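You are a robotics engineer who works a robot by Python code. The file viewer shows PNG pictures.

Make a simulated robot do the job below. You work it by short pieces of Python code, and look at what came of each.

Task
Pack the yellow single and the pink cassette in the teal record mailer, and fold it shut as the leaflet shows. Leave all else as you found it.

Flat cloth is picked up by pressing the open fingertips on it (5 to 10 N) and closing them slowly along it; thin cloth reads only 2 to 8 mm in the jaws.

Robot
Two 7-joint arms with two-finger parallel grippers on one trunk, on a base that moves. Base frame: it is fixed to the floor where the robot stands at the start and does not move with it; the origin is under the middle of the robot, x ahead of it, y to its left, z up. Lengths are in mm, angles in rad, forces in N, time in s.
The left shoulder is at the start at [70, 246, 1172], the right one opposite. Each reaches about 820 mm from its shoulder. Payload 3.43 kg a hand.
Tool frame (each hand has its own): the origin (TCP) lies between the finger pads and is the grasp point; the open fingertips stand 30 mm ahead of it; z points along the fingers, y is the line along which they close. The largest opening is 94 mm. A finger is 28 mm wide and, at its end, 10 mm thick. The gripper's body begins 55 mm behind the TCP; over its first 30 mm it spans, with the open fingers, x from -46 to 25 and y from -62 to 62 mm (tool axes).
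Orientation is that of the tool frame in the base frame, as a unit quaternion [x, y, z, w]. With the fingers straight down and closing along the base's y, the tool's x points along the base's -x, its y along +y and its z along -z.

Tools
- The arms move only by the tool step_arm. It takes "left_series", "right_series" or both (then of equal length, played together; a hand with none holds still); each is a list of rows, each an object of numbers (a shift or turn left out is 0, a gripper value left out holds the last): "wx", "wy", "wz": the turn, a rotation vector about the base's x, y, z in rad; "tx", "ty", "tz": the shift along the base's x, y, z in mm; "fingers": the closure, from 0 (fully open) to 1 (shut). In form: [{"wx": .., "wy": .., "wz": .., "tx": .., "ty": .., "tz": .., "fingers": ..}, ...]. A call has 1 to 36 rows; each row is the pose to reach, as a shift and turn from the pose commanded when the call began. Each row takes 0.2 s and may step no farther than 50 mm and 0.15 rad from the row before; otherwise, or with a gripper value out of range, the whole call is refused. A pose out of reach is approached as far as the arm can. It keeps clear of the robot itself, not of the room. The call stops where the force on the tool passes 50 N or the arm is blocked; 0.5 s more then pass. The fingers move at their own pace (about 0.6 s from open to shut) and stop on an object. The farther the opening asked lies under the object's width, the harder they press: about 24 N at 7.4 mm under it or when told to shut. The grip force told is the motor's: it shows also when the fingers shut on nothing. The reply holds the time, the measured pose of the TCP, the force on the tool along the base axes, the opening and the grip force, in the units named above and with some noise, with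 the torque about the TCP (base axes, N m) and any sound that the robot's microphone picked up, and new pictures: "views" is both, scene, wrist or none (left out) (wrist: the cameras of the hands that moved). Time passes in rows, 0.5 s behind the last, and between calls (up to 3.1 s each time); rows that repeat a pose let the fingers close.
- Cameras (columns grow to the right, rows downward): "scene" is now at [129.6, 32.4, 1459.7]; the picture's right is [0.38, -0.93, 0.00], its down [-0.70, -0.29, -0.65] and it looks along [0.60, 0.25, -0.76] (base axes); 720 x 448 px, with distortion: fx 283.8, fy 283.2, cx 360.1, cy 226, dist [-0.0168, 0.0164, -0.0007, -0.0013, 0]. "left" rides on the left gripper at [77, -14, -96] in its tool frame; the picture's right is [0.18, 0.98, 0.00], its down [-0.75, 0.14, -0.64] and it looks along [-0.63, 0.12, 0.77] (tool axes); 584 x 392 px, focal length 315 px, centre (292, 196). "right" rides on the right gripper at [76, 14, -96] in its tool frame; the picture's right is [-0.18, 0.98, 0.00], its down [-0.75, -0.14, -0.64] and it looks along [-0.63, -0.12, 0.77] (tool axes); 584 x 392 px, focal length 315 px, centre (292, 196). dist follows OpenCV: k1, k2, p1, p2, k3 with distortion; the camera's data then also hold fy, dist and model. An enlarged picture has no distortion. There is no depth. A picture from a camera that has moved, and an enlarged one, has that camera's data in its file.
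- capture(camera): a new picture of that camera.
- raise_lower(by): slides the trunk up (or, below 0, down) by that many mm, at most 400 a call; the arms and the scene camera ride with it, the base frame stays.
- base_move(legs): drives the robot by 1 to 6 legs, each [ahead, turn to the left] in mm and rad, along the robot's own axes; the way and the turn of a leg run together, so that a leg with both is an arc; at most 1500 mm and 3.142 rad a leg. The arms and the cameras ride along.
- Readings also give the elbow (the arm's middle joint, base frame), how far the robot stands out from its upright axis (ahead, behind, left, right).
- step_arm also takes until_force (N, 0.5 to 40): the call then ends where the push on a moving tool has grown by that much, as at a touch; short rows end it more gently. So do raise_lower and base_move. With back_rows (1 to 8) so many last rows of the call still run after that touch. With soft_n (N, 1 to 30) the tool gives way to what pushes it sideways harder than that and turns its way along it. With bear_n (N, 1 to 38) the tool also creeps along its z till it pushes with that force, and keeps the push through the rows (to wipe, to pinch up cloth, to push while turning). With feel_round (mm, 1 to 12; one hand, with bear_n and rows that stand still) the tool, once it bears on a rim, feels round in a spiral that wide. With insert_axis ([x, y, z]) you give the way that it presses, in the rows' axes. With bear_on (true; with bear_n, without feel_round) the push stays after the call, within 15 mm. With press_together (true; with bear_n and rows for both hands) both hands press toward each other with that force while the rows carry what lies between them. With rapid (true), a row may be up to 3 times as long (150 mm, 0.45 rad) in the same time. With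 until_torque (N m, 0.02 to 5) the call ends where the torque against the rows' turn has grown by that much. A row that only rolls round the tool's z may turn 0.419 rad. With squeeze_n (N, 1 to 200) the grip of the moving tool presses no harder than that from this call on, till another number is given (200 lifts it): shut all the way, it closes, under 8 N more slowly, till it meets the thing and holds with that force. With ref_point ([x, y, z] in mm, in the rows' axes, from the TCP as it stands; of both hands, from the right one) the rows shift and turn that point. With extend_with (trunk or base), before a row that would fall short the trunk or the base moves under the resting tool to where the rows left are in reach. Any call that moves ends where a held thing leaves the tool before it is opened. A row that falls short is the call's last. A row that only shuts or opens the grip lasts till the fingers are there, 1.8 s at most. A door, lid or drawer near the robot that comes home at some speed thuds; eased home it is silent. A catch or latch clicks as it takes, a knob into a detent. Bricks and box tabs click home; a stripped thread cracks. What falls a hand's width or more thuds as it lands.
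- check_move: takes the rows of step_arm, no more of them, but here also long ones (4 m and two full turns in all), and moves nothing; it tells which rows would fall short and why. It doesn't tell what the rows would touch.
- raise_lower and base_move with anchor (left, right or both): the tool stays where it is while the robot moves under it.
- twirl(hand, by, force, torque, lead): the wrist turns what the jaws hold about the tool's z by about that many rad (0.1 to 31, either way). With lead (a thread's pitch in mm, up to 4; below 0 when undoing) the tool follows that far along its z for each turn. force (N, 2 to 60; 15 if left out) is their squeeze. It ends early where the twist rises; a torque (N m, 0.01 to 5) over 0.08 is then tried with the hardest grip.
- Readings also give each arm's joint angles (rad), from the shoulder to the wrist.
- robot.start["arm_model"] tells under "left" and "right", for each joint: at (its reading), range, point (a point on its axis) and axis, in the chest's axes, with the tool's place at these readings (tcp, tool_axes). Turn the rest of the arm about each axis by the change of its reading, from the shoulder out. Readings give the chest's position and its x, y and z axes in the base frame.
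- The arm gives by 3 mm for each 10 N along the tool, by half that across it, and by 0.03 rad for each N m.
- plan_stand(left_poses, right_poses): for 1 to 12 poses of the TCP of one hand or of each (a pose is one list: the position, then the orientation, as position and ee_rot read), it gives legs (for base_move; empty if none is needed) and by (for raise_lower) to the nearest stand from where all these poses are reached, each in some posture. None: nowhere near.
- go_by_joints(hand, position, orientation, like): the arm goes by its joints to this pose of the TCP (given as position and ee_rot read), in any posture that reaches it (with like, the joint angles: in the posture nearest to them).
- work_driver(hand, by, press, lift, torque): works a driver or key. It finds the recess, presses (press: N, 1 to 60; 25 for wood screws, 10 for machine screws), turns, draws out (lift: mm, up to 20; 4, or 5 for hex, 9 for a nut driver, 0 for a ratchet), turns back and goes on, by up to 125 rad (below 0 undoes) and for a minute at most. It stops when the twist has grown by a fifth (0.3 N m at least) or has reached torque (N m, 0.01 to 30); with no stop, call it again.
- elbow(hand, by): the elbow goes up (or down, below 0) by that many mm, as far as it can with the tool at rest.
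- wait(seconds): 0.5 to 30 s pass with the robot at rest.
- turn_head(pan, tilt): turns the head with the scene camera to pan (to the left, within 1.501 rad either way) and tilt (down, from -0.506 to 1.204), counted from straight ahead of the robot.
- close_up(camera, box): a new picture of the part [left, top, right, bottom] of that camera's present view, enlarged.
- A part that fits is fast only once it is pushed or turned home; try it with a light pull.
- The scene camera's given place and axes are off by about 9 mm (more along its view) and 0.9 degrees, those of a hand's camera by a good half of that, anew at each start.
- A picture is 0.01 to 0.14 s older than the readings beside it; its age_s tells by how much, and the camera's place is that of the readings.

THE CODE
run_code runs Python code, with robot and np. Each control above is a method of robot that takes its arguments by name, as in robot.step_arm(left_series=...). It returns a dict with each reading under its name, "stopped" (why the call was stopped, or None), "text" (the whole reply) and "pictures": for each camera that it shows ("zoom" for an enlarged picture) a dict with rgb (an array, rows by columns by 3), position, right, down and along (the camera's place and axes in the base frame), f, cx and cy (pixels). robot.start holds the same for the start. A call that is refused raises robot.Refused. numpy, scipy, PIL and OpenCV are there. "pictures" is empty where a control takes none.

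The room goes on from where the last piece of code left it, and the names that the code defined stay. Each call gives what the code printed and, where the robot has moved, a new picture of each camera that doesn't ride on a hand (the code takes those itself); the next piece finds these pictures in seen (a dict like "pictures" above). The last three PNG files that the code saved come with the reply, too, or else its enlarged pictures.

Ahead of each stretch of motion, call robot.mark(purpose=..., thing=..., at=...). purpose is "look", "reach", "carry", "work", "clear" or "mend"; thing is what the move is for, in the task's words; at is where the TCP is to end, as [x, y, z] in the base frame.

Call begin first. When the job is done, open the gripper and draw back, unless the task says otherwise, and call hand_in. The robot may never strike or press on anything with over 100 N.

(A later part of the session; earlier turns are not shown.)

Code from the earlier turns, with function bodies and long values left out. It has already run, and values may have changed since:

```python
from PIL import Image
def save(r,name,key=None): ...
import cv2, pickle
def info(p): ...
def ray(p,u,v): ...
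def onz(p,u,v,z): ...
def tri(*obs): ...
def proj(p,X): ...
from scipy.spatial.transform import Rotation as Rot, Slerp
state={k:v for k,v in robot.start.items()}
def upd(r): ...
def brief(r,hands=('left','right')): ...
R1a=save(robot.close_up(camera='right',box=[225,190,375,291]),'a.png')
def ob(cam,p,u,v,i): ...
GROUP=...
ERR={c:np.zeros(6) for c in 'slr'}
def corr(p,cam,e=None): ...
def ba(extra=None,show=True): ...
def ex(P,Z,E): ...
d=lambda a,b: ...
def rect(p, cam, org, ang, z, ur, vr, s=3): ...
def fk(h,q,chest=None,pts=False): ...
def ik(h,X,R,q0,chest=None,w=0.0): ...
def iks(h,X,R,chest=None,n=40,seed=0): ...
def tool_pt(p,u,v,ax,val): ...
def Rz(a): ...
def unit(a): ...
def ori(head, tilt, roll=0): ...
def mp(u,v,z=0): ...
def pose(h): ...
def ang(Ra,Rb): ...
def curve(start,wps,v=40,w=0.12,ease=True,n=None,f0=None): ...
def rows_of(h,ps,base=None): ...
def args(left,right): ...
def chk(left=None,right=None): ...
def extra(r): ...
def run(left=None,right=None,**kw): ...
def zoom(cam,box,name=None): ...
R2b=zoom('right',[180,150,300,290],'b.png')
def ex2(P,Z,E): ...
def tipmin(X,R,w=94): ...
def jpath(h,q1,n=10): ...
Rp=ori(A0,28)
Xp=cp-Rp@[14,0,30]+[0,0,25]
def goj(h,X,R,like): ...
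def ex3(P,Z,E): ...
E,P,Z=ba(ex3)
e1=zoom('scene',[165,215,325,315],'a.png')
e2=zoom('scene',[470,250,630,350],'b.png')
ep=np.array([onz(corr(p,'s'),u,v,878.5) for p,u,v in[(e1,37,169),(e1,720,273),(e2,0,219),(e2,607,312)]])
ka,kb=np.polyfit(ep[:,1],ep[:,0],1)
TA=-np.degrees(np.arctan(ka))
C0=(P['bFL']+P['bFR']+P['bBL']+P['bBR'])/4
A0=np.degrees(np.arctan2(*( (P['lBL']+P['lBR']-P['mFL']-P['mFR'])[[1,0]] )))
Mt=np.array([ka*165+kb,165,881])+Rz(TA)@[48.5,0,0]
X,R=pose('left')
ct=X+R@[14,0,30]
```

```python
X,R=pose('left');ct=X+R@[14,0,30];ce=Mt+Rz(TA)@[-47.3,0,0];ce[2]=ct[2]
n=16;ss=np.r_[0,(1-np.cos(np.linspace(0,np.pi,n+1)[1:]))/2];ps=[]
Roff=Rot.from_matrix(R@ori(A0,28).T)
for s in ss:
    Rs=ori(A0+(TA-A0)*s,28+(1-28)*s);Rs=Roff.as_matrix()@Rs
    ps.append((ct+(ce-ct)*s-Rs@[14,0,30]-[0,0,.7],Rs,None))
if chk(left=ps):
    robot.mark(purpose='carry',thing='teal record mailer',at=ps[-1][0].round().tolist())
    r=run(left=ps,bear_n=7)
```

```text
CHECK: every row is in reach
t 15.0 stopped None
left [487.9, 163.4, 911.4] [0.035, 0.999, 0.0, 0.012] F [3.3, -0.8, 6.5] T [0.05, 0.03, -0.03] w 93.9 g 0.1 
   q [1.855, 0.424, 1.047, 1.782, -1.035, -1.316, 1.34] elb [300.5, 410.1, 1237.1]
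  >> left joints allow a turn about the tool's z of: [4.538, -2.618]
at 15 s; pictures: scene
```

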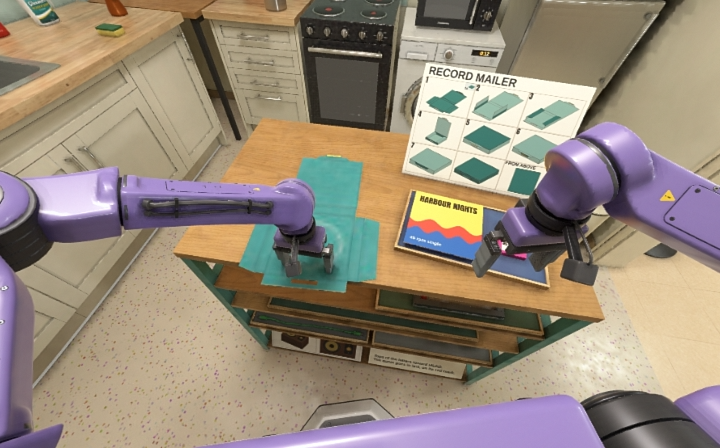

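```python
MP={i:Rz(-A0)@(P[i]-C0) for i in P if GROUP.get(i)=='m'};print({k:v[:2].round(1).tolist() for k,v in MP.items()})
k1=zoom('scene',[225,190,395,296],'a.png')
Image.fromarray(rect(k1,'s',Mt,np.radians(TA),881,(-140,140),(-175,175),3)).save('b.png')
L2=save(robot.capture(camera='left'),'c.png')
```

```text
{'bBL': [95.3, 96.3], 'bBR': [94.7, -96.2], 'bFL': [-94.7, 96.8], 'bFR': [-95.2, -96.9], 'fLB': [83.4, 161.2], 'fLF': [-82.8, 160.9], 'fRB': [82.8, -161.8], 'fRF': [-83.5, -161.4], 'lBL': [321.9, 96.6], 'lBR': [322.0, -96.5], 'mFL': [-123.1, 96.0], 'mFR': [-124.0, -95.9], 'slotLf': [-112.6, 30.5]}
at 15 s; pictures: a.png, b.png, c.png
```

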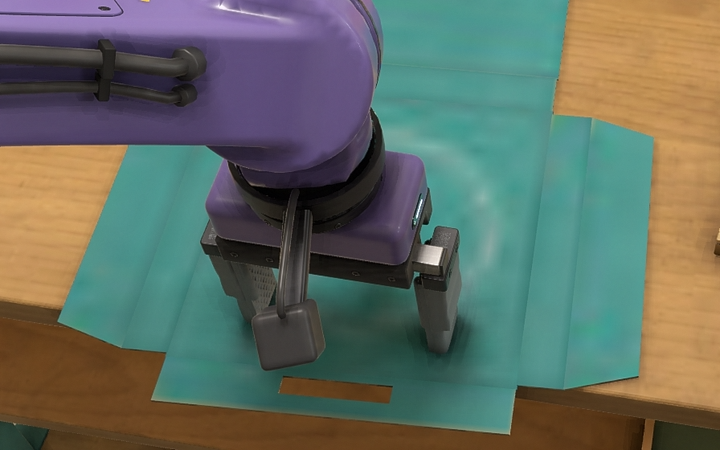

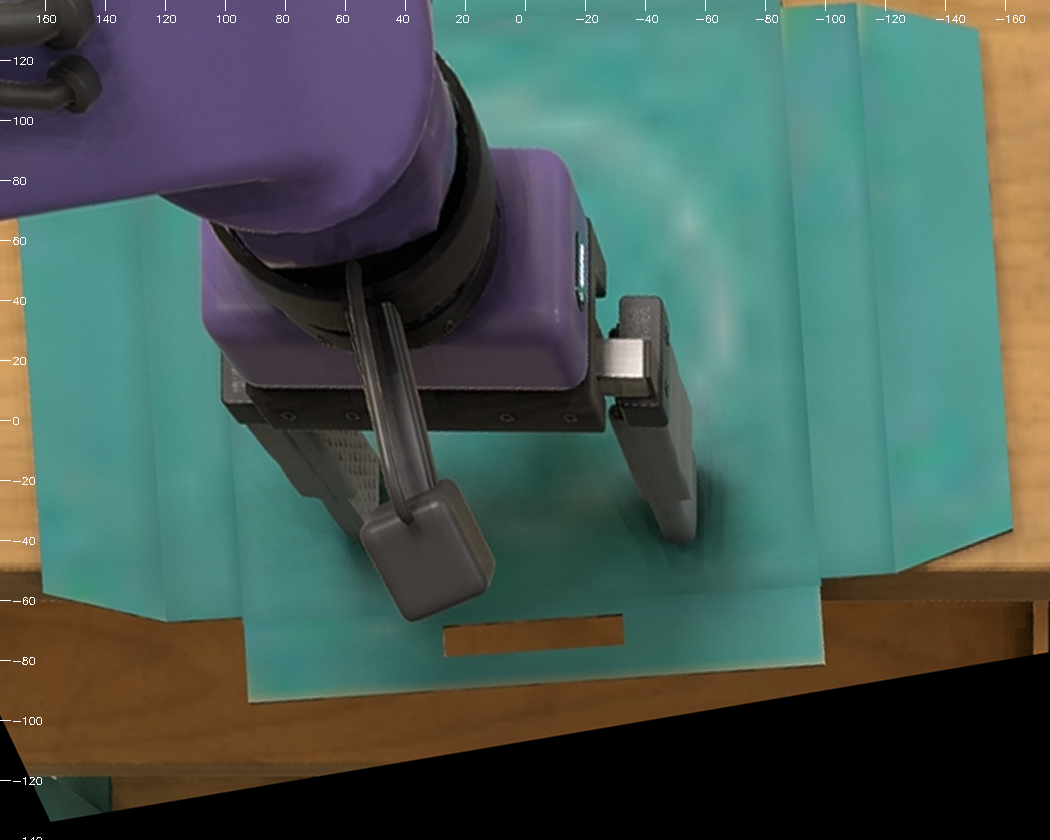

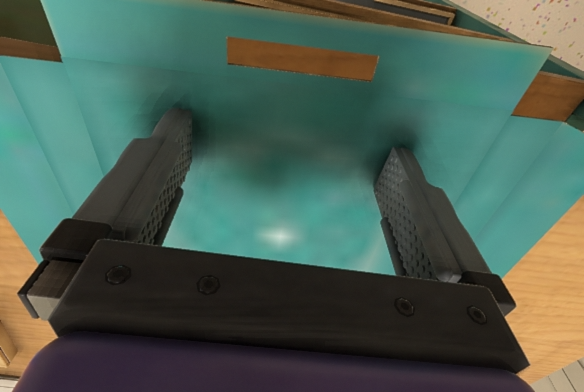

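```python
MP=dict(bBL=(95,96.5),bBR=(95,-96.5),bFL=(-95,96.5),bFR=(-95,-96.5),fLB=(83,161.3),fLF=(-83,161.3),fRB=(83,-161.3),fRF=(-83,-161.3),lBL=(321.5,96.5),lBR=(321.5,-96.5),mFL=(-123.5,96),mFR=(-123.5,-96))
def fit2(obs,model,z):
    A=np.array([model[i] for cam,p,u,v,i in obs],float);B=np.array([onz(corr(p,cam),u,v,z)[:2] for cam,p,u,v,i in obs])
    a,b=A-A.mean(0),B-B.mean(0);th=np.arctan2((a[:,0]*b[:,1]-a[:,1]*b[:,0]).sum(),(a*b).sum())
    R2=Rz(np.degrees(th))[:2,:2];t=B.mean(0)-R2@A.mean(0)
    print('fit',t,np.degrees(th),'res',np.round(B-(A@R2.T+t),1).tolist());return np.r_[t,z],np.degrees(th)
Mc,Ac=fit2([('s',k1,152,400,'mFL'),('s',k1,510,434,'mFR'),('s',k1,58,322,'fLF'),('s',k1,639,377,'fRF'),('s',k1,653,137,'fRB'),('s',k1,517,386,'bFR'),('s',k1,553,115,'bBR')],MP,881)
fit2([('l',L2,552,47,'mFL'),('l',L2,513,116,'bFL'),('l',L2,62,62,'bFR')],MP,881)
X,R=pose('left');R1_=ori(Ac,0);Xn=Mc+Rz(Ac)@[25,0,30]
ps=curve((X,R),[(X+[10,0,12],R),(Xn+[-10,0,12],R1_),(Xn+[0,0,4],R1_)],v=30)
if chk(left=ps):
    robot.mark(purpose='mend',thing='teal record mailer',at=Xn.round().tolist())
    run(left=ps)
    run(left=curve(pose('left'),[(Xn+[0,0,-6],R1_)],v=2.5,ease=False),until_force=12)
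```

```text
fit [552.19 163.85] 0.3122749924364295 res [[0.0, -0.1], [0.0, -0.1], [0.3, 0.5], [-0.5, -0.5], [0.9, 0.3], [-0.6, 0.0], [-0.1, -0.1]]
fit [554.88 163.14] -0.04017083822643711 res [[0.2, -2.2], [0.2, -0.9], [-0.3, 3.0]]
CHECK: every row is in reach
t 16.8 stopped None
left [576.1, 162.9, 913.2] [-0.003, 1.0, -0.002, -0.003] F [0.2, 0.5, -1.4] T [-0.01, 0.01, 0.02] w 93.9 g 0.1 
   q [1.744, 0.241, 1.105, 1.316, -0.866, -1.436, 1.185] elb [329.4, 361.6, 1213.3]
  >> left joints allow a turn about the tool's z of: [4.363, -2.443]
t 18.4 stopped stopped in row 4 (left hand): the force on the tool changed by as much as was asked; the commanded pose now lies on the row's line, as far along as the tool got
left [576.9, 164.4, 912.6] [-0.004, 1.0, 0.0, -0.001] F [0.4, -0.7, 2.3] T [0.0, 0.01, -0.01] w 93.8 g 0.0 
   q [1.745, 0.237, 1.096, 1.314, -0.869, -1.429, 1.182] elb [329.4, 361.6, 1213.3]
  >> left joints allow a turn about the tool's z of: [4.363, -2.443]
  >> stopped in row 4 (left hand): the force on the tool changed by as much as was asked; the commanded pose now lies on the row's line, as far along as the tool got
at 18 s; pictures: scene
```

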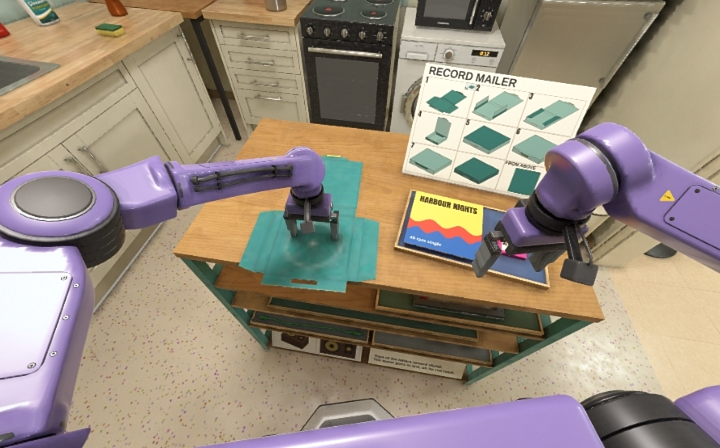

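```python
X,R=pose('left');loc=Rz(-Ac)@(X-Mc);ps=[(X-[0,0,2],R,None)]*2
for s in (1-np.cos(np.linspace(0,np.pi,8)[1:]))/2:
    a=Ac+(TA-Ac)*s;ps.append((Mc+(Mt-Mc)*s+Rz(a)@loc-[0,0,2],Rz(a-Ac)@R,None))
robot.mark(purpose='carry',thing='teal record mailer',at=ps[-1][0].round().tolist())
r=run(left=ps,bear_n=12)
k1=zoom('scene',[215,195,395,307],'a.png')
Image.fromarray(rect(k1,'s',Mt,np.radians(TA),881,(-140,140),(-175,175),3)).save('b.png')
```

```text
t 20.7 stopped None
left [541.0, 160.1, 911.9] [0.028, 1.0, 0.0, 0.004] F [4.4, -0.1, 11.1] T [0.07, -0.04, 0.0] w 93.9 g 0.1 
   q [1.803, 0.305, 1.063, 1.508, -0.92, -1.365, 1.206] elb [320.4, 381.3, 1227.4]
  >> left joints allow a turn about the tool's z of: [4.538, -2.618]
at 21 s; pictures: scene, a.png, b.png
```

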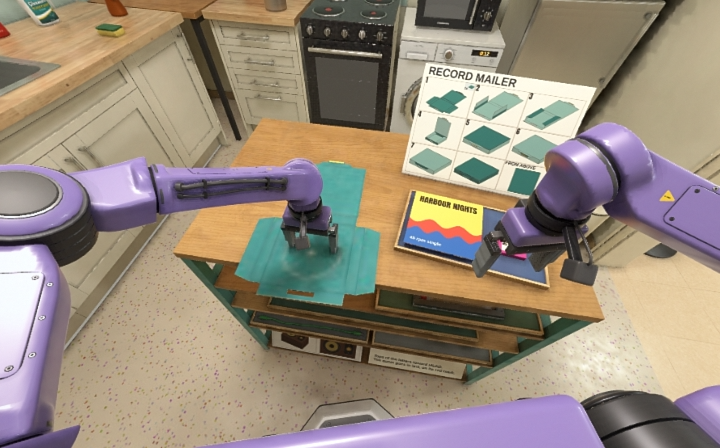

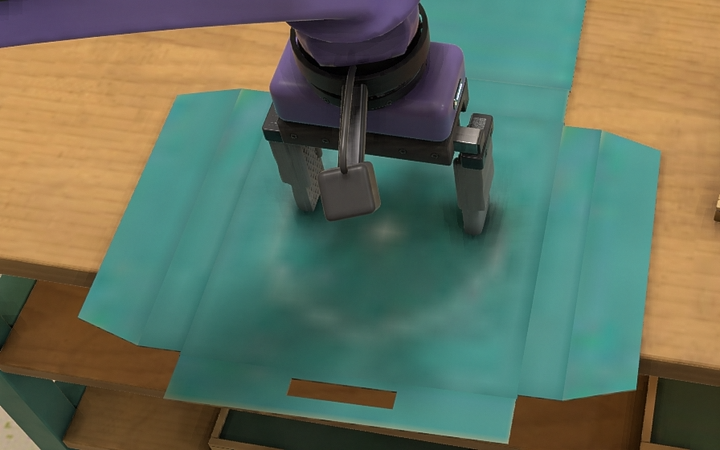

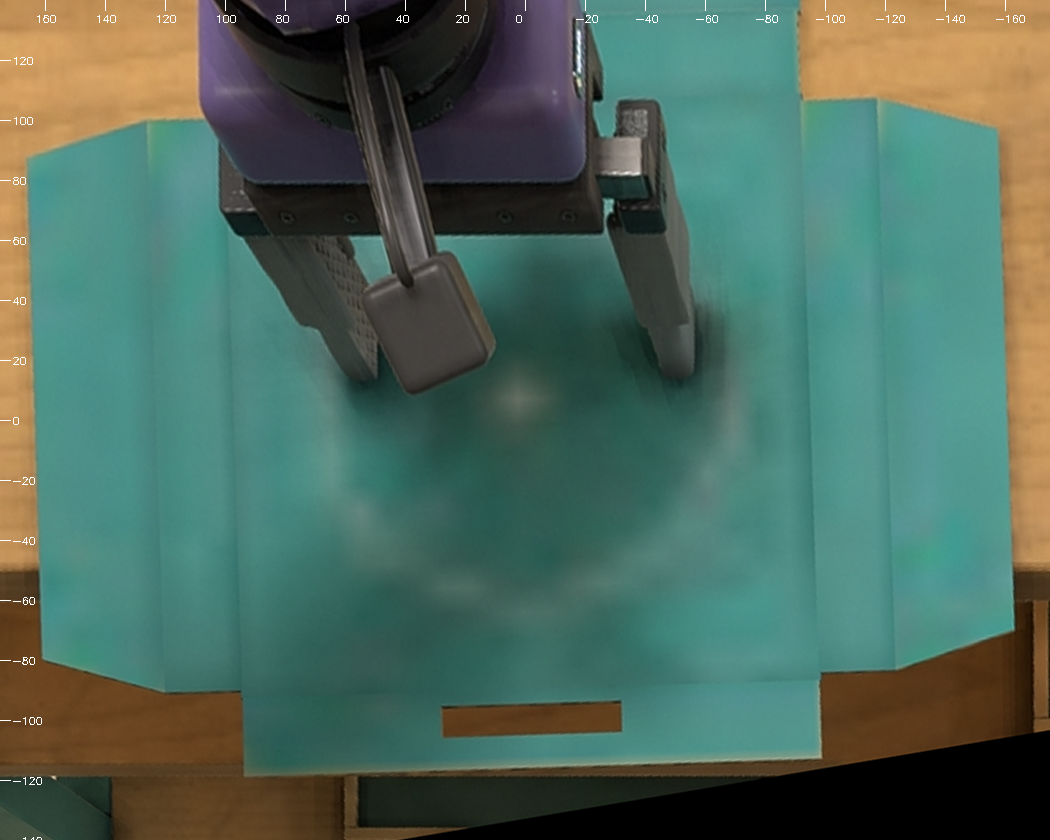

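```python
X,R=pose('left');ps=[]
for s in (1-np.cos(np.linspace(0,np.pi,6)[1:]))/2:
    ps.append((X+Rz(TA)@[-15*s,-1*s,-1],Rz(-3.2*s)@R,None))
robot.mark(purpose='carry',thing='teal record mailer',at=ps[-1][0].round().tolist())
r=run(left=ps,bear_n=15)
k1=zoom('scene',[215,200,395,312],'a.png')
Image.fromarray(rect(k1,'s',Mt,np.radians(TA),881,(-140,140),(-175,175),3)).save('b.png')
```

```text
t 22.1 stopped None
left [527.8, 161.0, 912.0] [0.055, 0.998, 0.0, 0.004] F [5.7, 0.4, 15.0] T [0.04, -0.02, 0.22] w 93.9 g 0.1 
   q [1.819, 0.332, 1.054, 1.576, -0.941, -1.349, 1.185] elb [315.6, 388.9, 1231.0]
  >> left joints allow a turn about the tool's z of: [4.363, -2.618]
at 22 s; pictures: scene, a.png, b.png
```

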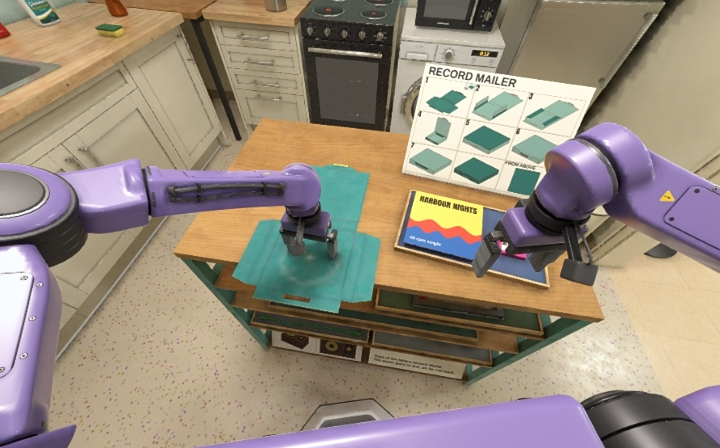

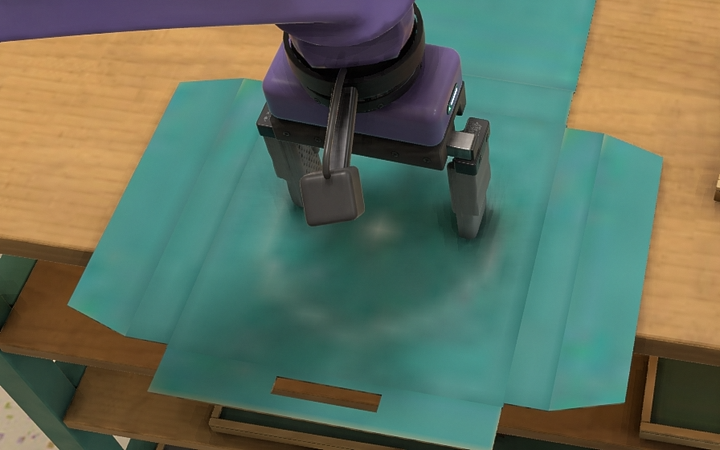

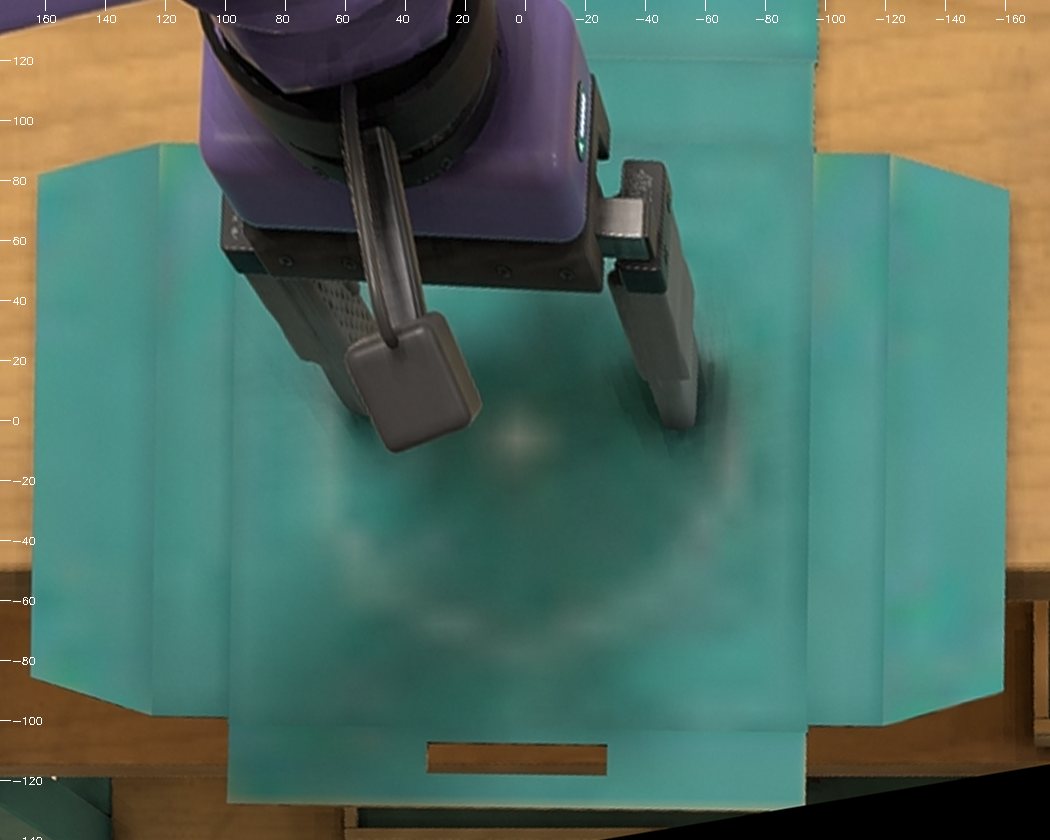

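```python
Mc,Ac=fit2([('s',k1,149,390,'mFL'),('s',k1,68,304,'fLF'),('s',k1,624,403,'fRF'),('s',k1,662,158,'fRB'),('s',k1,502,404,'bFR'),('s',k1,567,128,'bBR'),('s',k1,180,83,'fLB')],MP,881.3)
def mp(u,v,z=0): return Mc+Rz(Ac)@np.array([u,v,z],float)
X,R=pose('left')
ps=curve((X,R),[(X+[0,3,25],R),(mp(25,200,110),ori(Ac,0))],v=40)
if chk(left=ps):
    robot.mark(purpose='clear',thing='teal record mailer',at=ps[-1][0].round().tolist());run(left=ps)
def zat(p,cam,u,v,xy):
    o,dd=ray(corr(p,cam),u,v);t=((np.array(xy[:2])-o[:2])@dd[:2])/(dd[:2]@dd[:2]);return (o+t*dd)[2]
print('cassette bottom',zat(R1a,'r',217,187,P['cFR']),zat(R1a,'r',400,190,P['cFL']),zat(R2b,'r',241,86,P['cFL']),'top',zat(R1a,'r',216,210,P['cFR']),zat(R2b,'r',239,101,P['cFL']))
print('single under',zat(R1a,'r',554,118,P['sFR']),'top',zat(R1a,'r',556,123,P['sFR']))
SE=(P['sFR']+P['sBR'])/2;SH=np.degrees(np.arctan2(*((P['sFL']+P['sBL']-P['sFR']-P['sBR'])[[1,0]])));print(SE,SH)
def lowtip(E_,head,s,z,th,w=94,off=0):
    R=ori(head,90-th,90);A=np.r_[E_[:2],0]+Rz(head)@[s,off,0]+[0,0,z]
    n=R[:,1]*np.sign(R[2,1]);return A-30*R[:,2]+w/2*n,R
Xr,Rr=lowtip(SE,SH,-25,950,22);print(Xr)
for o in iks('right',Xr,Rr,n=20): print(round(o[0],2),o[1],o[2].round())
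q1,e,el=ik('right',Xr,Rr,[1.7,1.3,1.1,1.4,0.2,-1.2,0.0]);print(q1,e);jpath('right',q1)
```

```text
fit [511.39 163.4 ] -4.509692232719436 res [[0.0, -0.7], [0.4, 0.4], [-0.1, -0.5], [0.4, 0.5], [-0.9, 0.3], [0.2, -0.5], [0.2, 0.5]]
CHECK: every row is in reach
t 24.3 stopped None
left [550.4, 360.4, 981.8] [0.045, 0.999, -0.001, -0.003] F [-0.5, 0.7, -0.4] T [0.0, 0.0, -0.01] w 93.9 g 0.1 
   q [1.939, 0.71, 1.04, 1.482, -0.787, -1.585, 0.822] elb [247.0, 474.3, 1247.6]
  >> left joints allow a turn about the tool's z of: [4.363, -3.316]
cassette bottom 888.1906506778042 889.2982123404231 889.4534974254547 top 898.784213545401 899.0997149131599
single under 901.1118907942755 top 903.4347091897794
[ 618.23 -255.63  904.11] 78.5791464145998
[ 611.26 -290.14 1004.82]
0.95 [ 1.42  1.57  1.44  1.56  0.07 -1.3   0.23] [ 255. -499. 1168.]
0.49 [ 2.48  0.76 -0.39  1.56  1.31 -1.55 -0.4 ] [ 353. -395. 1317.]
0.46 [ 2.07  0.21 -0.8   1.56  2.4  -2.32 -0.2 ] [ 432. -248. 1290.]
0.4 [ 2.12  0.27 -0.74  1.56 -2.46  2.21  1.31] [ 425. -265. 1301.]
0.35 [1.75 1.57 1.11 1.56 2.49 1.3  2.65] [ 255. -499. 1168.]
0.32 [ 2.65  1.1  -0.22  1.56  0.78 -1.33 -0.22] [ 305. -458. 1274.]
0.28 [ 2.    0.16 -0.86  1.56  2.59 -2.47 -0.1 ] [ 439. -231. 1276.]
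0.25 [ 0.54  1.57  2.32  1.56  0.07 -1.3   0.23] [ 255. -499. 1168.]
0.02 [ 0.32  1.57  2.55  1.56  0.07 -1.3   0.23] [ 255. -499. 1168.]
0.02 [ 1.87  0.06 -1.    1.56 -2.61  2.84  0.83] [ 448. -202. 1245.]
[ 1.81  1.57  1.06  1.56  0.07 -1.3   0.23] 9.855294932554197e-06
0.0 [ 426. -214. 1083.] [ 0.  0. -1.] el [ 260. -497. 1199.] wr [ 426. -214. 1273.]
0.1 [ 512. -217. 1082.] [ 0.3   0.07 -0.95] el [ 261. -497. 1195.] wr [ 454. -230. 1262.]
0.2 [ 589. -226. 1094.] [ 0.57  0.12 -0.81] el [ 261. -497. 1192.] wr [ 481. -249. 1249.]
0.3 [ 651. -238. 1114.] [ 0.77  0.17 -0.62] el [ 262. -497. 1188.] wr [ 505. -269. 1232.]
0.4 [ 694. -248. 1136.] [ 0.88  0.23 -0.41] el [ 262. -497. 1185.] wr [ 526. -292. 1213.]
0.5 [ 719. -254. 1152.] [ 0.92  0.33 -0.21] el [ 261. -497. 1181.] wr [ 544. -316. 1192.]
0.6 [ 726. -254. 1156.] [ 0.88  0.47 -0.07] el [ 261. -497. 1178.] wr [ 559. -343. 1169.]
0.7 [ 717. -252. 1142.] [ 0.78  0.63 -0.02] el [ 260. -498. 1175.] wr [ 569. -371. 1146.]
0.8 [ 694. -252. 1110.] [ 0.62  0.78 -0.06] el [ 259. -498. 1172.] wr [ 576. -400. 1122.]
0.9 [ 658. -263. 1062.] [ 0.42  0.89 -0.19] el [ 257. -498. 1170.] wr [ 578. -431. 1098.]
1.0 [ 611. -290. 1005.] [ 0.18  0.91 -0.37] el [ 255. -499. 1168.] wr [ 576. -463. 1076.]
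at 24 s; pictures: scene
```

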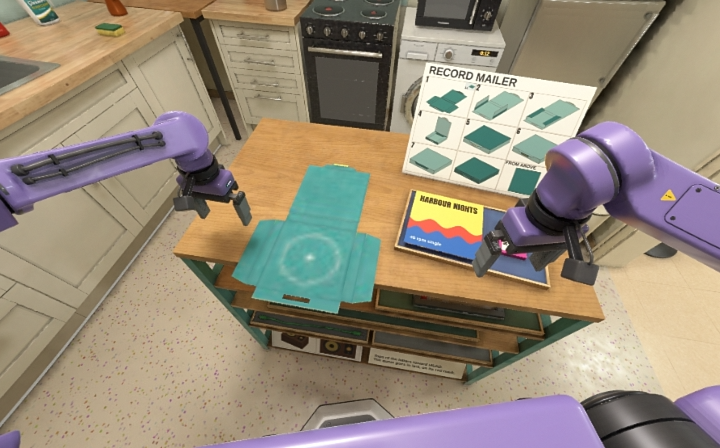

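```python
Xr,Rr=lowtip(SE,SH,-24,935,24)
q1,e,el=ik('right',Xr,Rr,[1.7,1.4,1.15,1.5,0.1,-1.3,0.2]);print(q1,e)
robot.mark(purpose='reach',thing='yellow single',at=lowtip(SE,SH,10,898,22)[0].round().tolist())
goj('right',Xr,Rr,q1)
R3=save(robot.capture(camera='right'),'a.png')
```

```text
[ 1.71  1.56  1.13  1.56  0.04 -1.27  0.22] 1.0485138772091073e-06
t 28.7 stopped None
right [611.7, -286.9, 990.2] [0.083, 0.834, 0.543, 0.054] F [0.1, -0.2, 0.5] T [0.02, 0.01, -0.04] w 94.1 g 0.2 
   q [2.342, 1.546, 0.478, 1.559, 0.065, -1.264, 0.197] elb [261.3, -497.2, 1166.9]
at 29 s; pictures: scene, a.png
```

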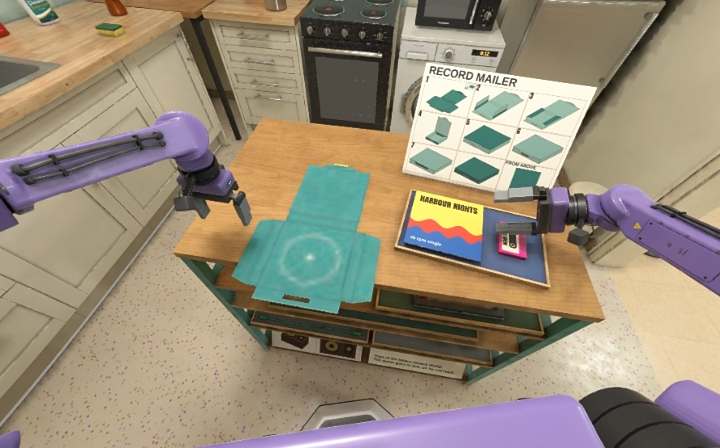

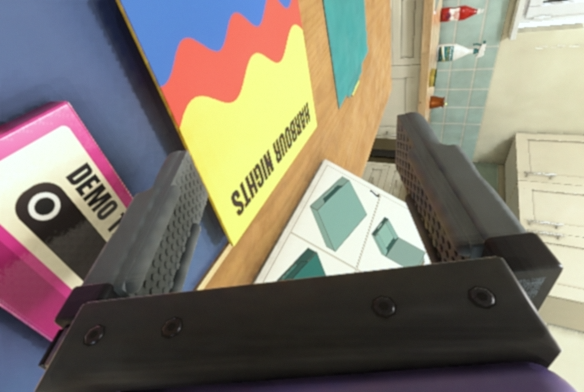

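```python
R3a=zoom('right',[140,120,340,254],'a.png');R3b=zoom('right',[0,60,150,161],'b.png')
for p in(R3a,R3b):
    print({i:proj(corr(p,'r'),P[i])[0].round().tolist() for i in P if i[0] in 'sc' and -50<proj(corr(p,'r'),P[i])[0][0]<634 and -50<proj(corr(p,'r'),P[i])[0][1]<592})
s3=zoom('scene',[470,175,570,265],'c.png')
X,R=pose('right')
im=np.ascontiguousarray(s3['rgb'])
for y in(-57,-47,47,57):
    for x in(-14,14):
        u,v=proj(corr(s3,'s'),X+R@[x,y,30])[0];cv2.circle(im,(int(u),int(v)),2,(0,255,0),-1)
Image.fromarray(im).save('c.png')
```

```text
{'cBL': [85.0, 396.0], 'sBL': [510.0, 19.0], 'sBR': [268.0, 365.0]}
{'cFL': [257.0, 162.0]}
at 29 s; pictures: a.png, b.png, c.png
```

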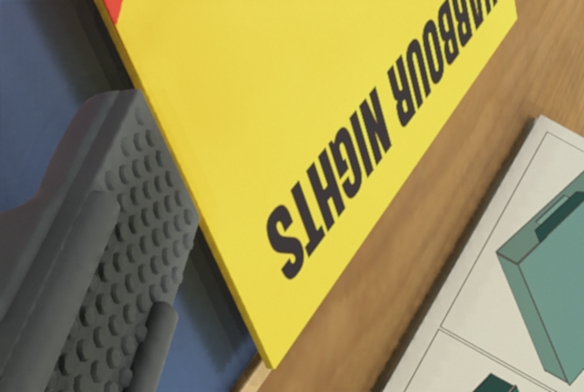

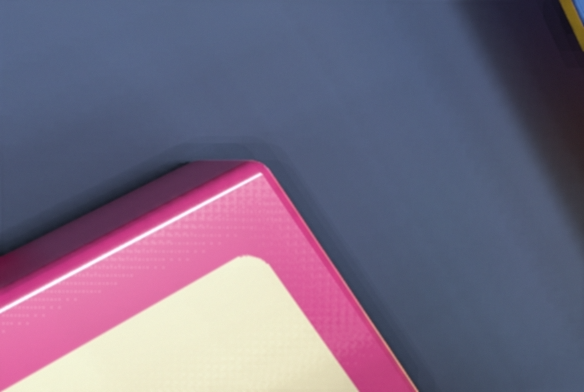

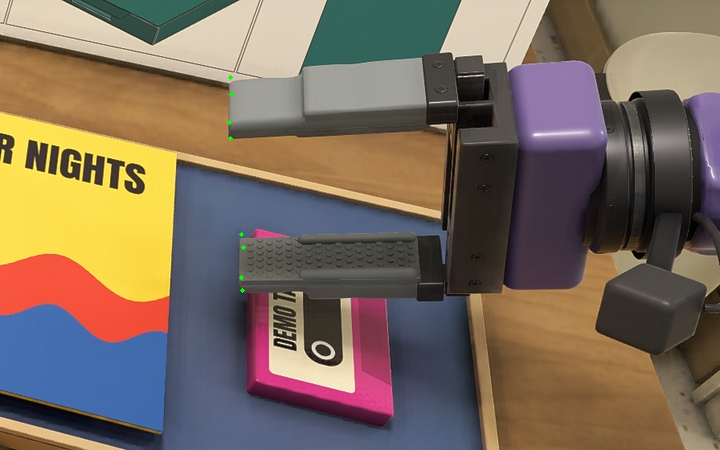

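```python
ob('r',R3a,275,367,'sBR');ob('r',R3a,519,17,'sBL');ob('r',R3b,266,167,'cFL')
ob('s',s3,176,153,'sBR');ob('s',s3,163,431,'sFR')
def ex3(P,Z,E): return ex2(P,Z,E)+[(Z['m']-881.6)/.6]
E,P,Z=ba(ex3,show=False);ERR.update(E);print(Z,{k:np.round(v,4).tolist() for k,v in E.items()})
for i in P:
    if i[0] in 'sc':print(i,P[i])
print('cassette bottom',zat(R3b,'r',188,162,P['cFL']),'single under',zat(R3a,'r',268,370,P['sBR']),zat(R3a,'r',275,367,P['sBR']))
SE=(P['sFR']+P['sBR'])/2;SH=np.degrees(np.arctan2(*((P['sFL']+P['sBL']-P['sFR']-P['sBR'])[[1,0]])));print(SE,SH)
print('cassette edge s',[(Rz(-SH)@(P[i]-SE)).round(1) for i in('cFL','cBL')])
```

```text
{'T': np.float64(879.0800118520666), 'c': np.float64(900.732893952433), 'm': np.float64(881.35912778004), 's': np.float64(906.3991125517448), 't': np.float64(894.1996431641519)} {'s': [2.2727, 1.1453, -17.9695, 0.007, 0.0158, -0.0126], 'l': [0.0181, 0.3783, -2.4026, -0.0007, -0.0003, -0.0007], 'r': [-0.7319, -1.3618, -5.2162, 0.0042, -0.0018, 0.0031]}
cBL [ 661.53 -310.73  900.82]
cBR [ 650.21 -373.5   900.73]
cFL [ 564.28 -290.39  900.68]
cFR [ 551.61 -353.57  900.7 ]
sBL [742.77 -95.05 906.66]
sBR [ 706.61 -275.2   906.28]
sFL [562.99 -58.99 906.36]
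sFR [ 526.73 -238.7   906.29]
slotLf [640.06 192.23 881.27]
cassette bottom 886.4578275042506 single under 904.2358498857689 906.1077615232814
[ 616.67 -256.95  906.29] 78.61945565890885
cassette edge s [array([-43.1,  44.8,  -5.6]), array([-43.9, -54.6,  -5.5])]
at 29 s; pictures: none, as the robot has not moved
```

```python
w=[lowtip(SE,SH,-7,913,28),lowtip(SE,SH,-4,901,28)]
ps=curve(pose('right'),w,v=9,w=.05)
if chk(right=ps): r=run(right=ps,until_force=5)
def lowA(h='right'):
    X,R=pose(h);n=R[:,1]*np.sign(R[2,1]);return X+30*R[:,2]-state[h+'_width']/2*n
print(Rz(-SH)@(lowA()-[SE[0],SE[1],0]))
a=zoom('right',[100,90,280,250],'a.png')
```

```text
CHECK: every row is in reach
t 30.9 stopped None
right [614.8, -266.2, 957.7] [0.085, 0.853, 0.512, 0.052] F [1.3, -0.8, 0.8] T [-0.06, -0.07, -0.05] w 93.7 g 0.0 
   q [2.248, 1.433, 0.45, 1.574, 0.093, -1.122, 0.077] elb [284.0, -483.9, 1187.2]
  >> right joints allow a turn about the tool's z of: [3.491, -3.142]
[ -4.99  -0.09 902.25]
at 31 s; pictures: scene, a.png
```

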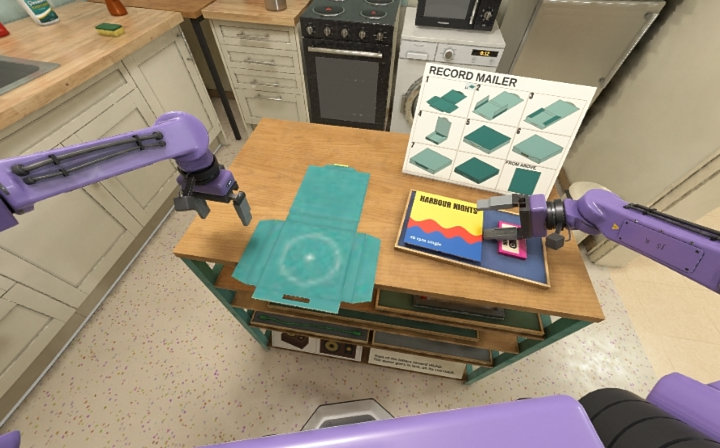

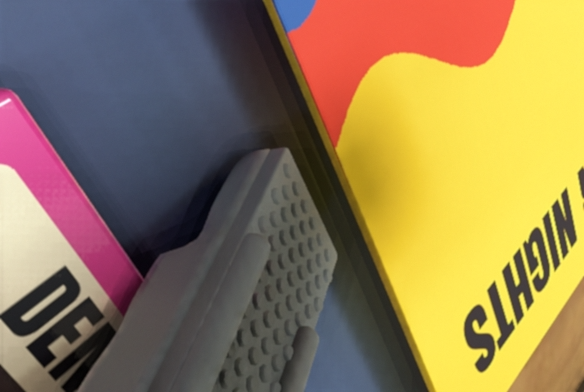

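```python
w=[lowtip(SE,SH,2,898.5,26.5),lowtip(SE,SH,17,898.3,19.5)]
ps=curve(pose('right'),w,v=6,w=.035)
if chk(right=ps): r=run(right=ps,until_force=5)
print(Rz(-SH)@(lowA()-[SE[0],SE[1],0]))
a=zoom('right',[100,90,280,250],'a.png');b=zoom('scene',[390,180,560,290],'b.png')
print({i:proj(corr(b,'s'),P[i])[0].round().tolist() for i in P if i[0] in 'sc'})
```

```text
CHECK: every row is in reach
t 32.0 stopped stopped in row 3 (right hand): the force on the tool changed by as much as was asked; the commanded pose now lies on the row's line, as far along as the tool got
right [614.7, -266.3, 957.6] [0.084, 0.851, 0.516, 0.051] F [-0.6, -0.7, 2.5] T [-0.01, 0.05, 0.02] w 93.7 g 0.0 
   q [2.239, 1.426, 0.45, 1.567, 0.117, -1.129, 0.063] elb [283.8, -485.7, 1188.6]
  >> right joints allow a turn about the tool's z of: [3.491, -3.142]
  >> stopped in row 3 (right hand): the force on the tool changed by as much as was asked; the commanded pose now lies on the row's line, as far along as the tool got
[ -4.61   0.09 902.19]
{'cBL': [458.0, 166.0], 'cBR': [562.0, 189.0], 'cFL': [456.0, 290.0], 'cFR': [571.0, 318.0], 'sBL': [121.0, 42.0], 'sBR': [393.0, 104.0], 'sFL': [67.0, 251.0], 'sFR': [382.0, 332.0], 'slotLf': [-316.0, 143.0]}
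at 32 s; pictures: scene, a.png, b.png
```

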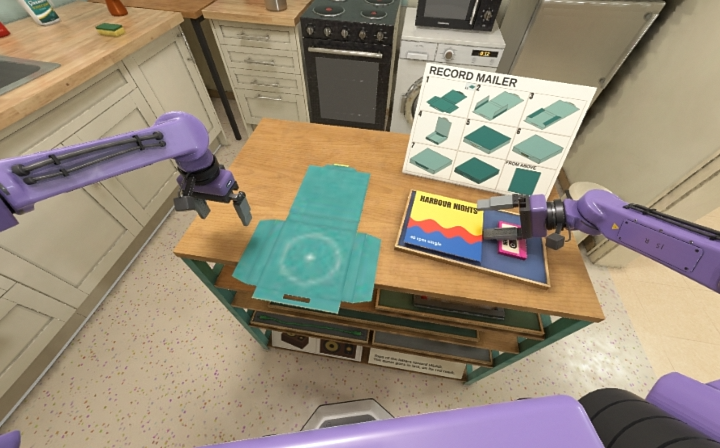

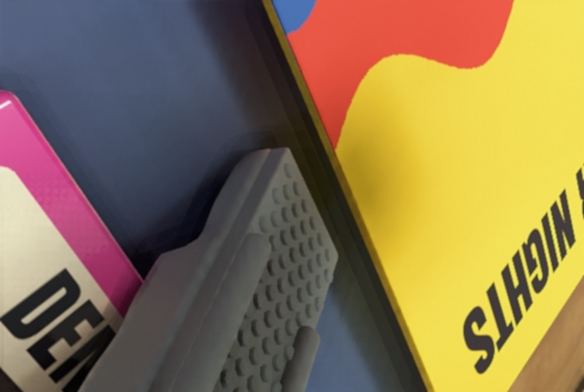

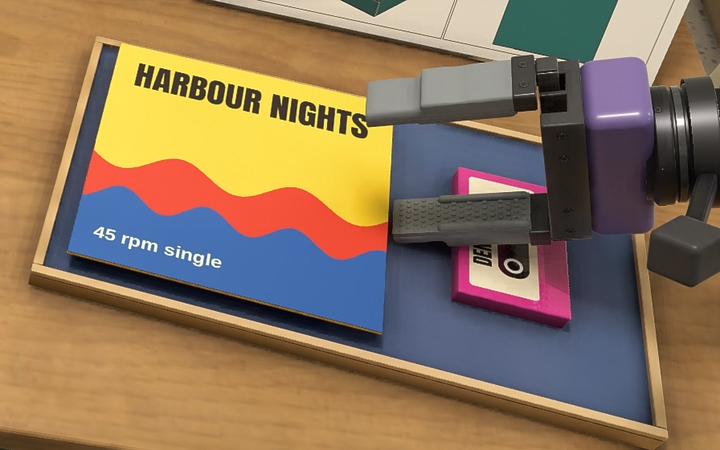

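```python
Fs=[];Ts=[]
r=upd(robot.wait(seconds=1.0));print(r['text'])
c=robot.capture(camera='right');print([k for k in c])
f1=zoom('right',[150,135,230,215],'a.png');f2=zoom('right',[370,100,460,190],'b.png')
s4=zoom('scene',[470,210,530,260],'c.png')
```

```text
clock: 33.0
left_position: [550.5, 358.8, 983.1]
left_ee_rot: [0.044, 0.999, -0.001, -0.002]
left_wrist_force: [1.5, 0.0, -0.1]
left_mean force: [-0.08, -0.05, -0.07]
left_torque: [0.01, 0.01, 0.0]
left_width: 93.9
left_grasp_force: 0.2
left_joint angles: [1.939, 0.709, 1.038, 1.482, -0.789, -1.583, 0.824]
left_elbow: [247.0, 474.3, 1247.6]
right_position: [615.8, -265.7, 956.1]
right_ee_rot: [0.083, 0.849, 0.519, 0.052]
right_wrist_force: [-0.3, -3.1, 6.2]
right_mean force: [0.16, -2.44, 5.13]
right_torque: [-0.16, 0.01, 0.03]
right_width: 93.4
right_grasp_force: 0.2
right_joint angles: [2.231, 1.426, 0.454, 1.564, 0.131, -1.133, 0.052]
right_elbow: [283.8, -485.7, 1188.6]
trunk travel left (down, up): [-756.0, 84.0]
robot x, y, heading: [38.6, 4.1, 0.215]
stands out: [629.0, 272.0, 494.0, 606.0]
chest position: [43.8, 5.2, 1175.5]
chest axes: [[0.9768, 0.214, 0.0006], [-0.214, 0.9768, 0.0001], [-0.0006, -0.0002, 1.0]]
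head pan, tilt: [-0.12, 0.922]
['stopped', 'text', 'taken', 'pictures']
at 33 s; pictures: scene, a.png, b.png, c.png
```

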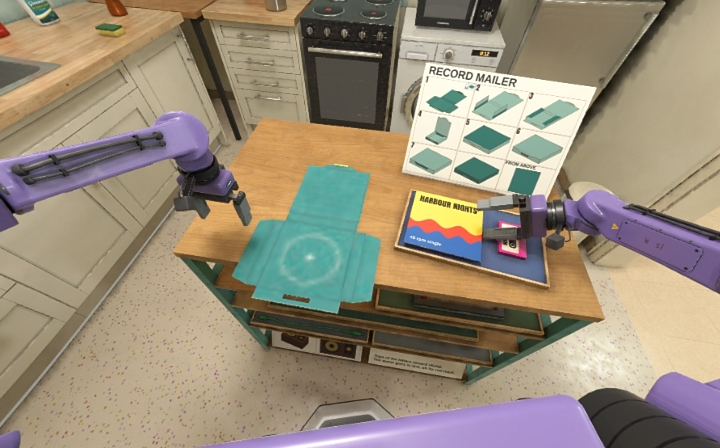

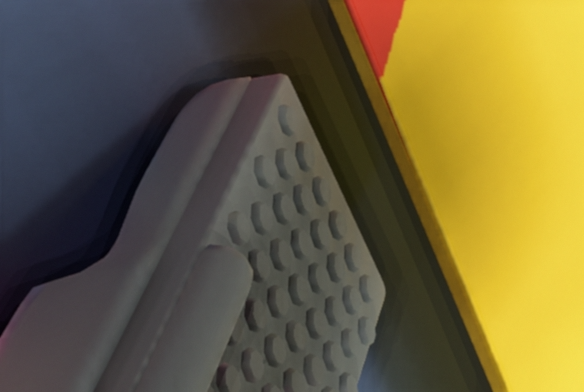

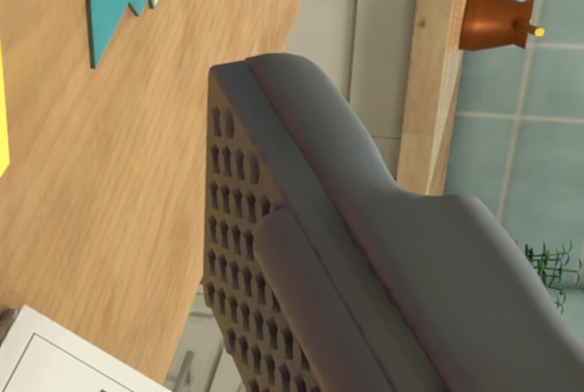

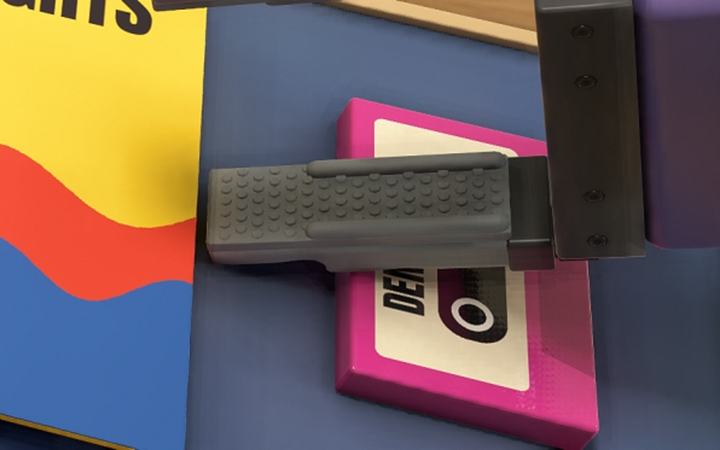

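```python
for k in range(5):
    c=robot.capture(camera='right');p=c['pictures']['right'];print(p['position'],p['along'],c['taken'] if k==0 else '')
X,T=fk('right',state['right_joint angles']);print(X,state['right_position'],X+T@[76,14,-96])
X,T=fk('left',state['left_joint angles']);print(X,state['left_position'])
```

```text
[ 524.8 -328.8 1012. ] [ 0.74  0.49 -0.45] 
[ 524.8 -328.8 1012. ] [ 0.74  0.49 -0.45] 
[ 524.8 -328.8 1012. ] [ 0.74  0.49 -0.45] 
[ 524.8 -328.8 1012. ] [ 0.74  0.49 -0.45] 
[ 524.8 -328.8 1012. ] [ 0.74  0.49 -0.45] 
[ 614.99 -265.28  956.44] [615.8, -265.7, 956.1] [ 524.85 -327.96 1012.43]
[549.74 359.87 983.3 ] [550.5, 358.8, 983.1]
at 33 s; pictures: none, as the robot has not moved
```

```python
def pose(h):
    X=np.array(state[h+'_position'],float);Xf,_=fk(h,state[h+'_joint angles'])
    return (X+Xf)/2 if np.linalg.norm(X-Xf)<2.5 else X,Rot.from_quat(state[h+'_ee_rot']).as_matrix()
print(Rz(-SH)@(lowA()-[SE[0],SE[1],0]))
w=[lowtip(SE,SH,-1,903.0,26.5),lowtip(SE,SH,9,903.3,25)]
ps=curve(pose('right'),w,v=4,w=.035)
r=run(right=ps,until_force=8)
print(Rz(-SH)@(lowA()-[SE[0],SE[1],0]))
a=zoom('right',[100,90,280,250],'a.png');b=zoom('scene',[390,180,560,290],'b.png')
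```

```text
[ -3.2   -0.54 901.03]
t 34.4 stopped stopped in row 4 (right hand): the force on the tool changed by as much as was asked; the commanded pose now lies on the row's line, as far along as the tool got
right [615.5, -263.0, 958.0] [0.085, 0.842, 0.531, 0.05] F [0.5, -0.3, -0.6] T [0.01, -0.04, 0.01] w 93.6 g 0.1 
   q [2.211, 1.422, 0.461, 1.562, 0.173, -1.14, 0.028] elb [285.1, -484.1, 1186.7]
  >> right joints allow a turn about the tool's z of: [3.491, -2.967]
  >> stopped in row 4 (right hand): the force on the tool changed by as much as was asked; the commanded pose now lies on the row's line, as far along as the tool got
[  0.79   0.18 901.75]
at 34 s; pictures: scene, a.png, b.png
```

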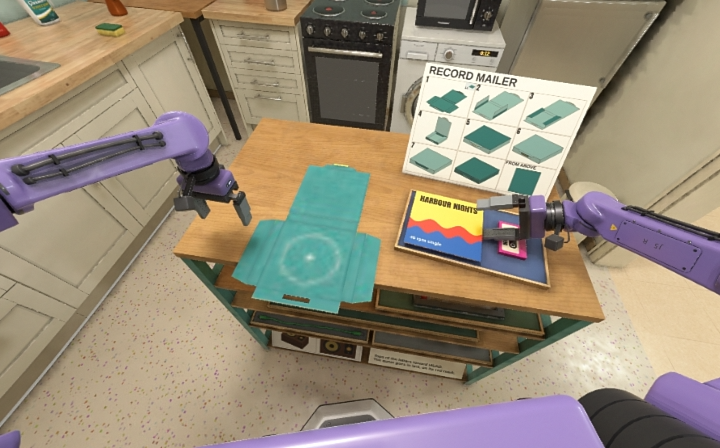

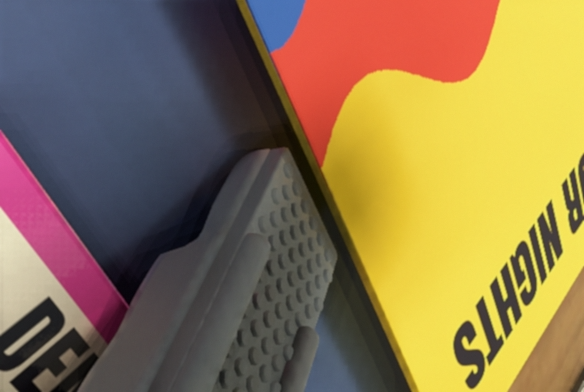

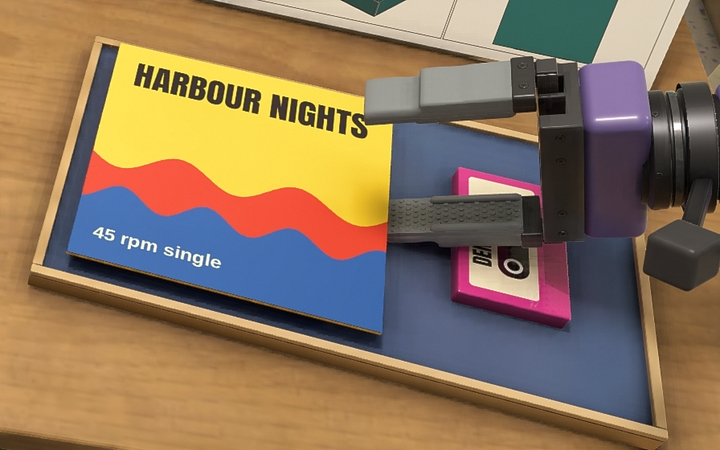

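```python
w=[lowtip(SE,SH,4,902.8,25),lowtip(SE,SH,11,903.0,23.5)]
ps=curve(pose('right'),w,v=4,w=.035)
r=run(right=ps)
print(Rz(-SH)@(lowA()-[SE[0],SE[1],0]))
a=zoom('right',[100,90,280,250],'a.png');b=zoom('scene',[390,180,560,290],'b.png')
```

```text
t 36.0 stopped None
right [616.4, -254.1, 957.1] [0.085, 0.832, 0.545, 0.057] F [0.8, -0.8, 0.1] T [0.01, 0.03, -0.03] w 94.2 g 0.0 
   q [2.182, 1.414, 0.475, 1.574, 0.227, -1.115, -0.026] elb [290.3, -485.4, 1189.4]
  >> right joints allow a turn about the tool's z of: [3.491, -2.967]
[ 11.41   0.34 902.03]
at 36 s; pictures: scene, a.png, b.png
```

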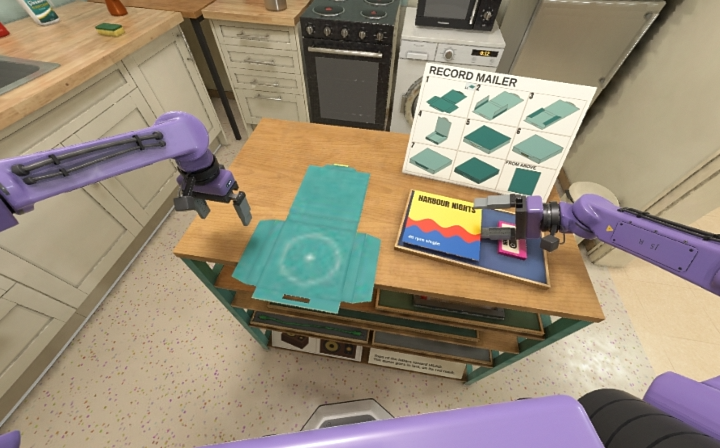

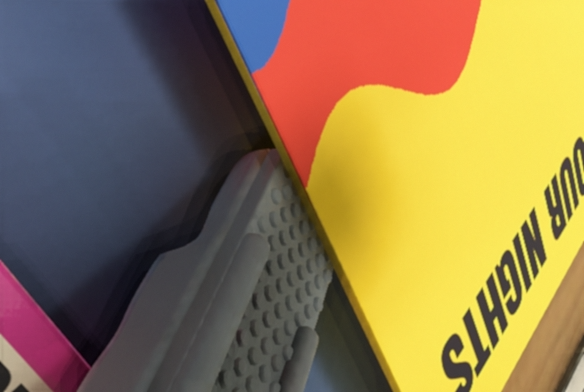

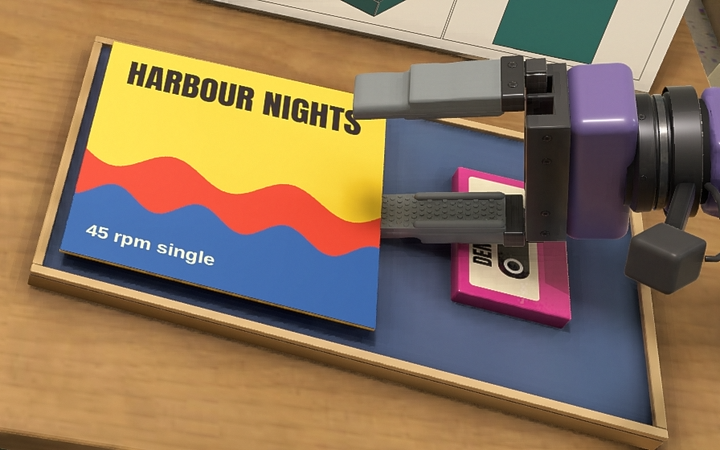

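```python
w=[lowtip(SE,SH,12.5,915,20),lowtip(SE,SH,16.5,935,15)]
ps=curve(pose('right'),w,v=9,w=.05)
r=run(right=ps)
print(Rz(-SH)@(lowA()-[SE[0],SE[1],0]))
a=save(robot.capture(camera='right'),'a.png');b=zoom('scene',[390,170,560,280],'b.png')
```

```text
t 37.5 stopped None
right [617.0, -257.4, 987.4] [0.077, 0.789, 0.606, 0.061] F [-0.2, 0.1, -0.5] T [-0.05, -0.02, 0.01] w 94.2 g 0.1 
   q [2.168, 1.445, 0.517, 1.55, 0.38, -1.236, -0.044] elb [281.7, -490.4, 1184.9]
  >> right joints allow a turn about the tool's z of: [3.316, -2.967]
[ 16.23  -0.62 934.46]
at 38 s; pictures: scene, a.png, b.png
```

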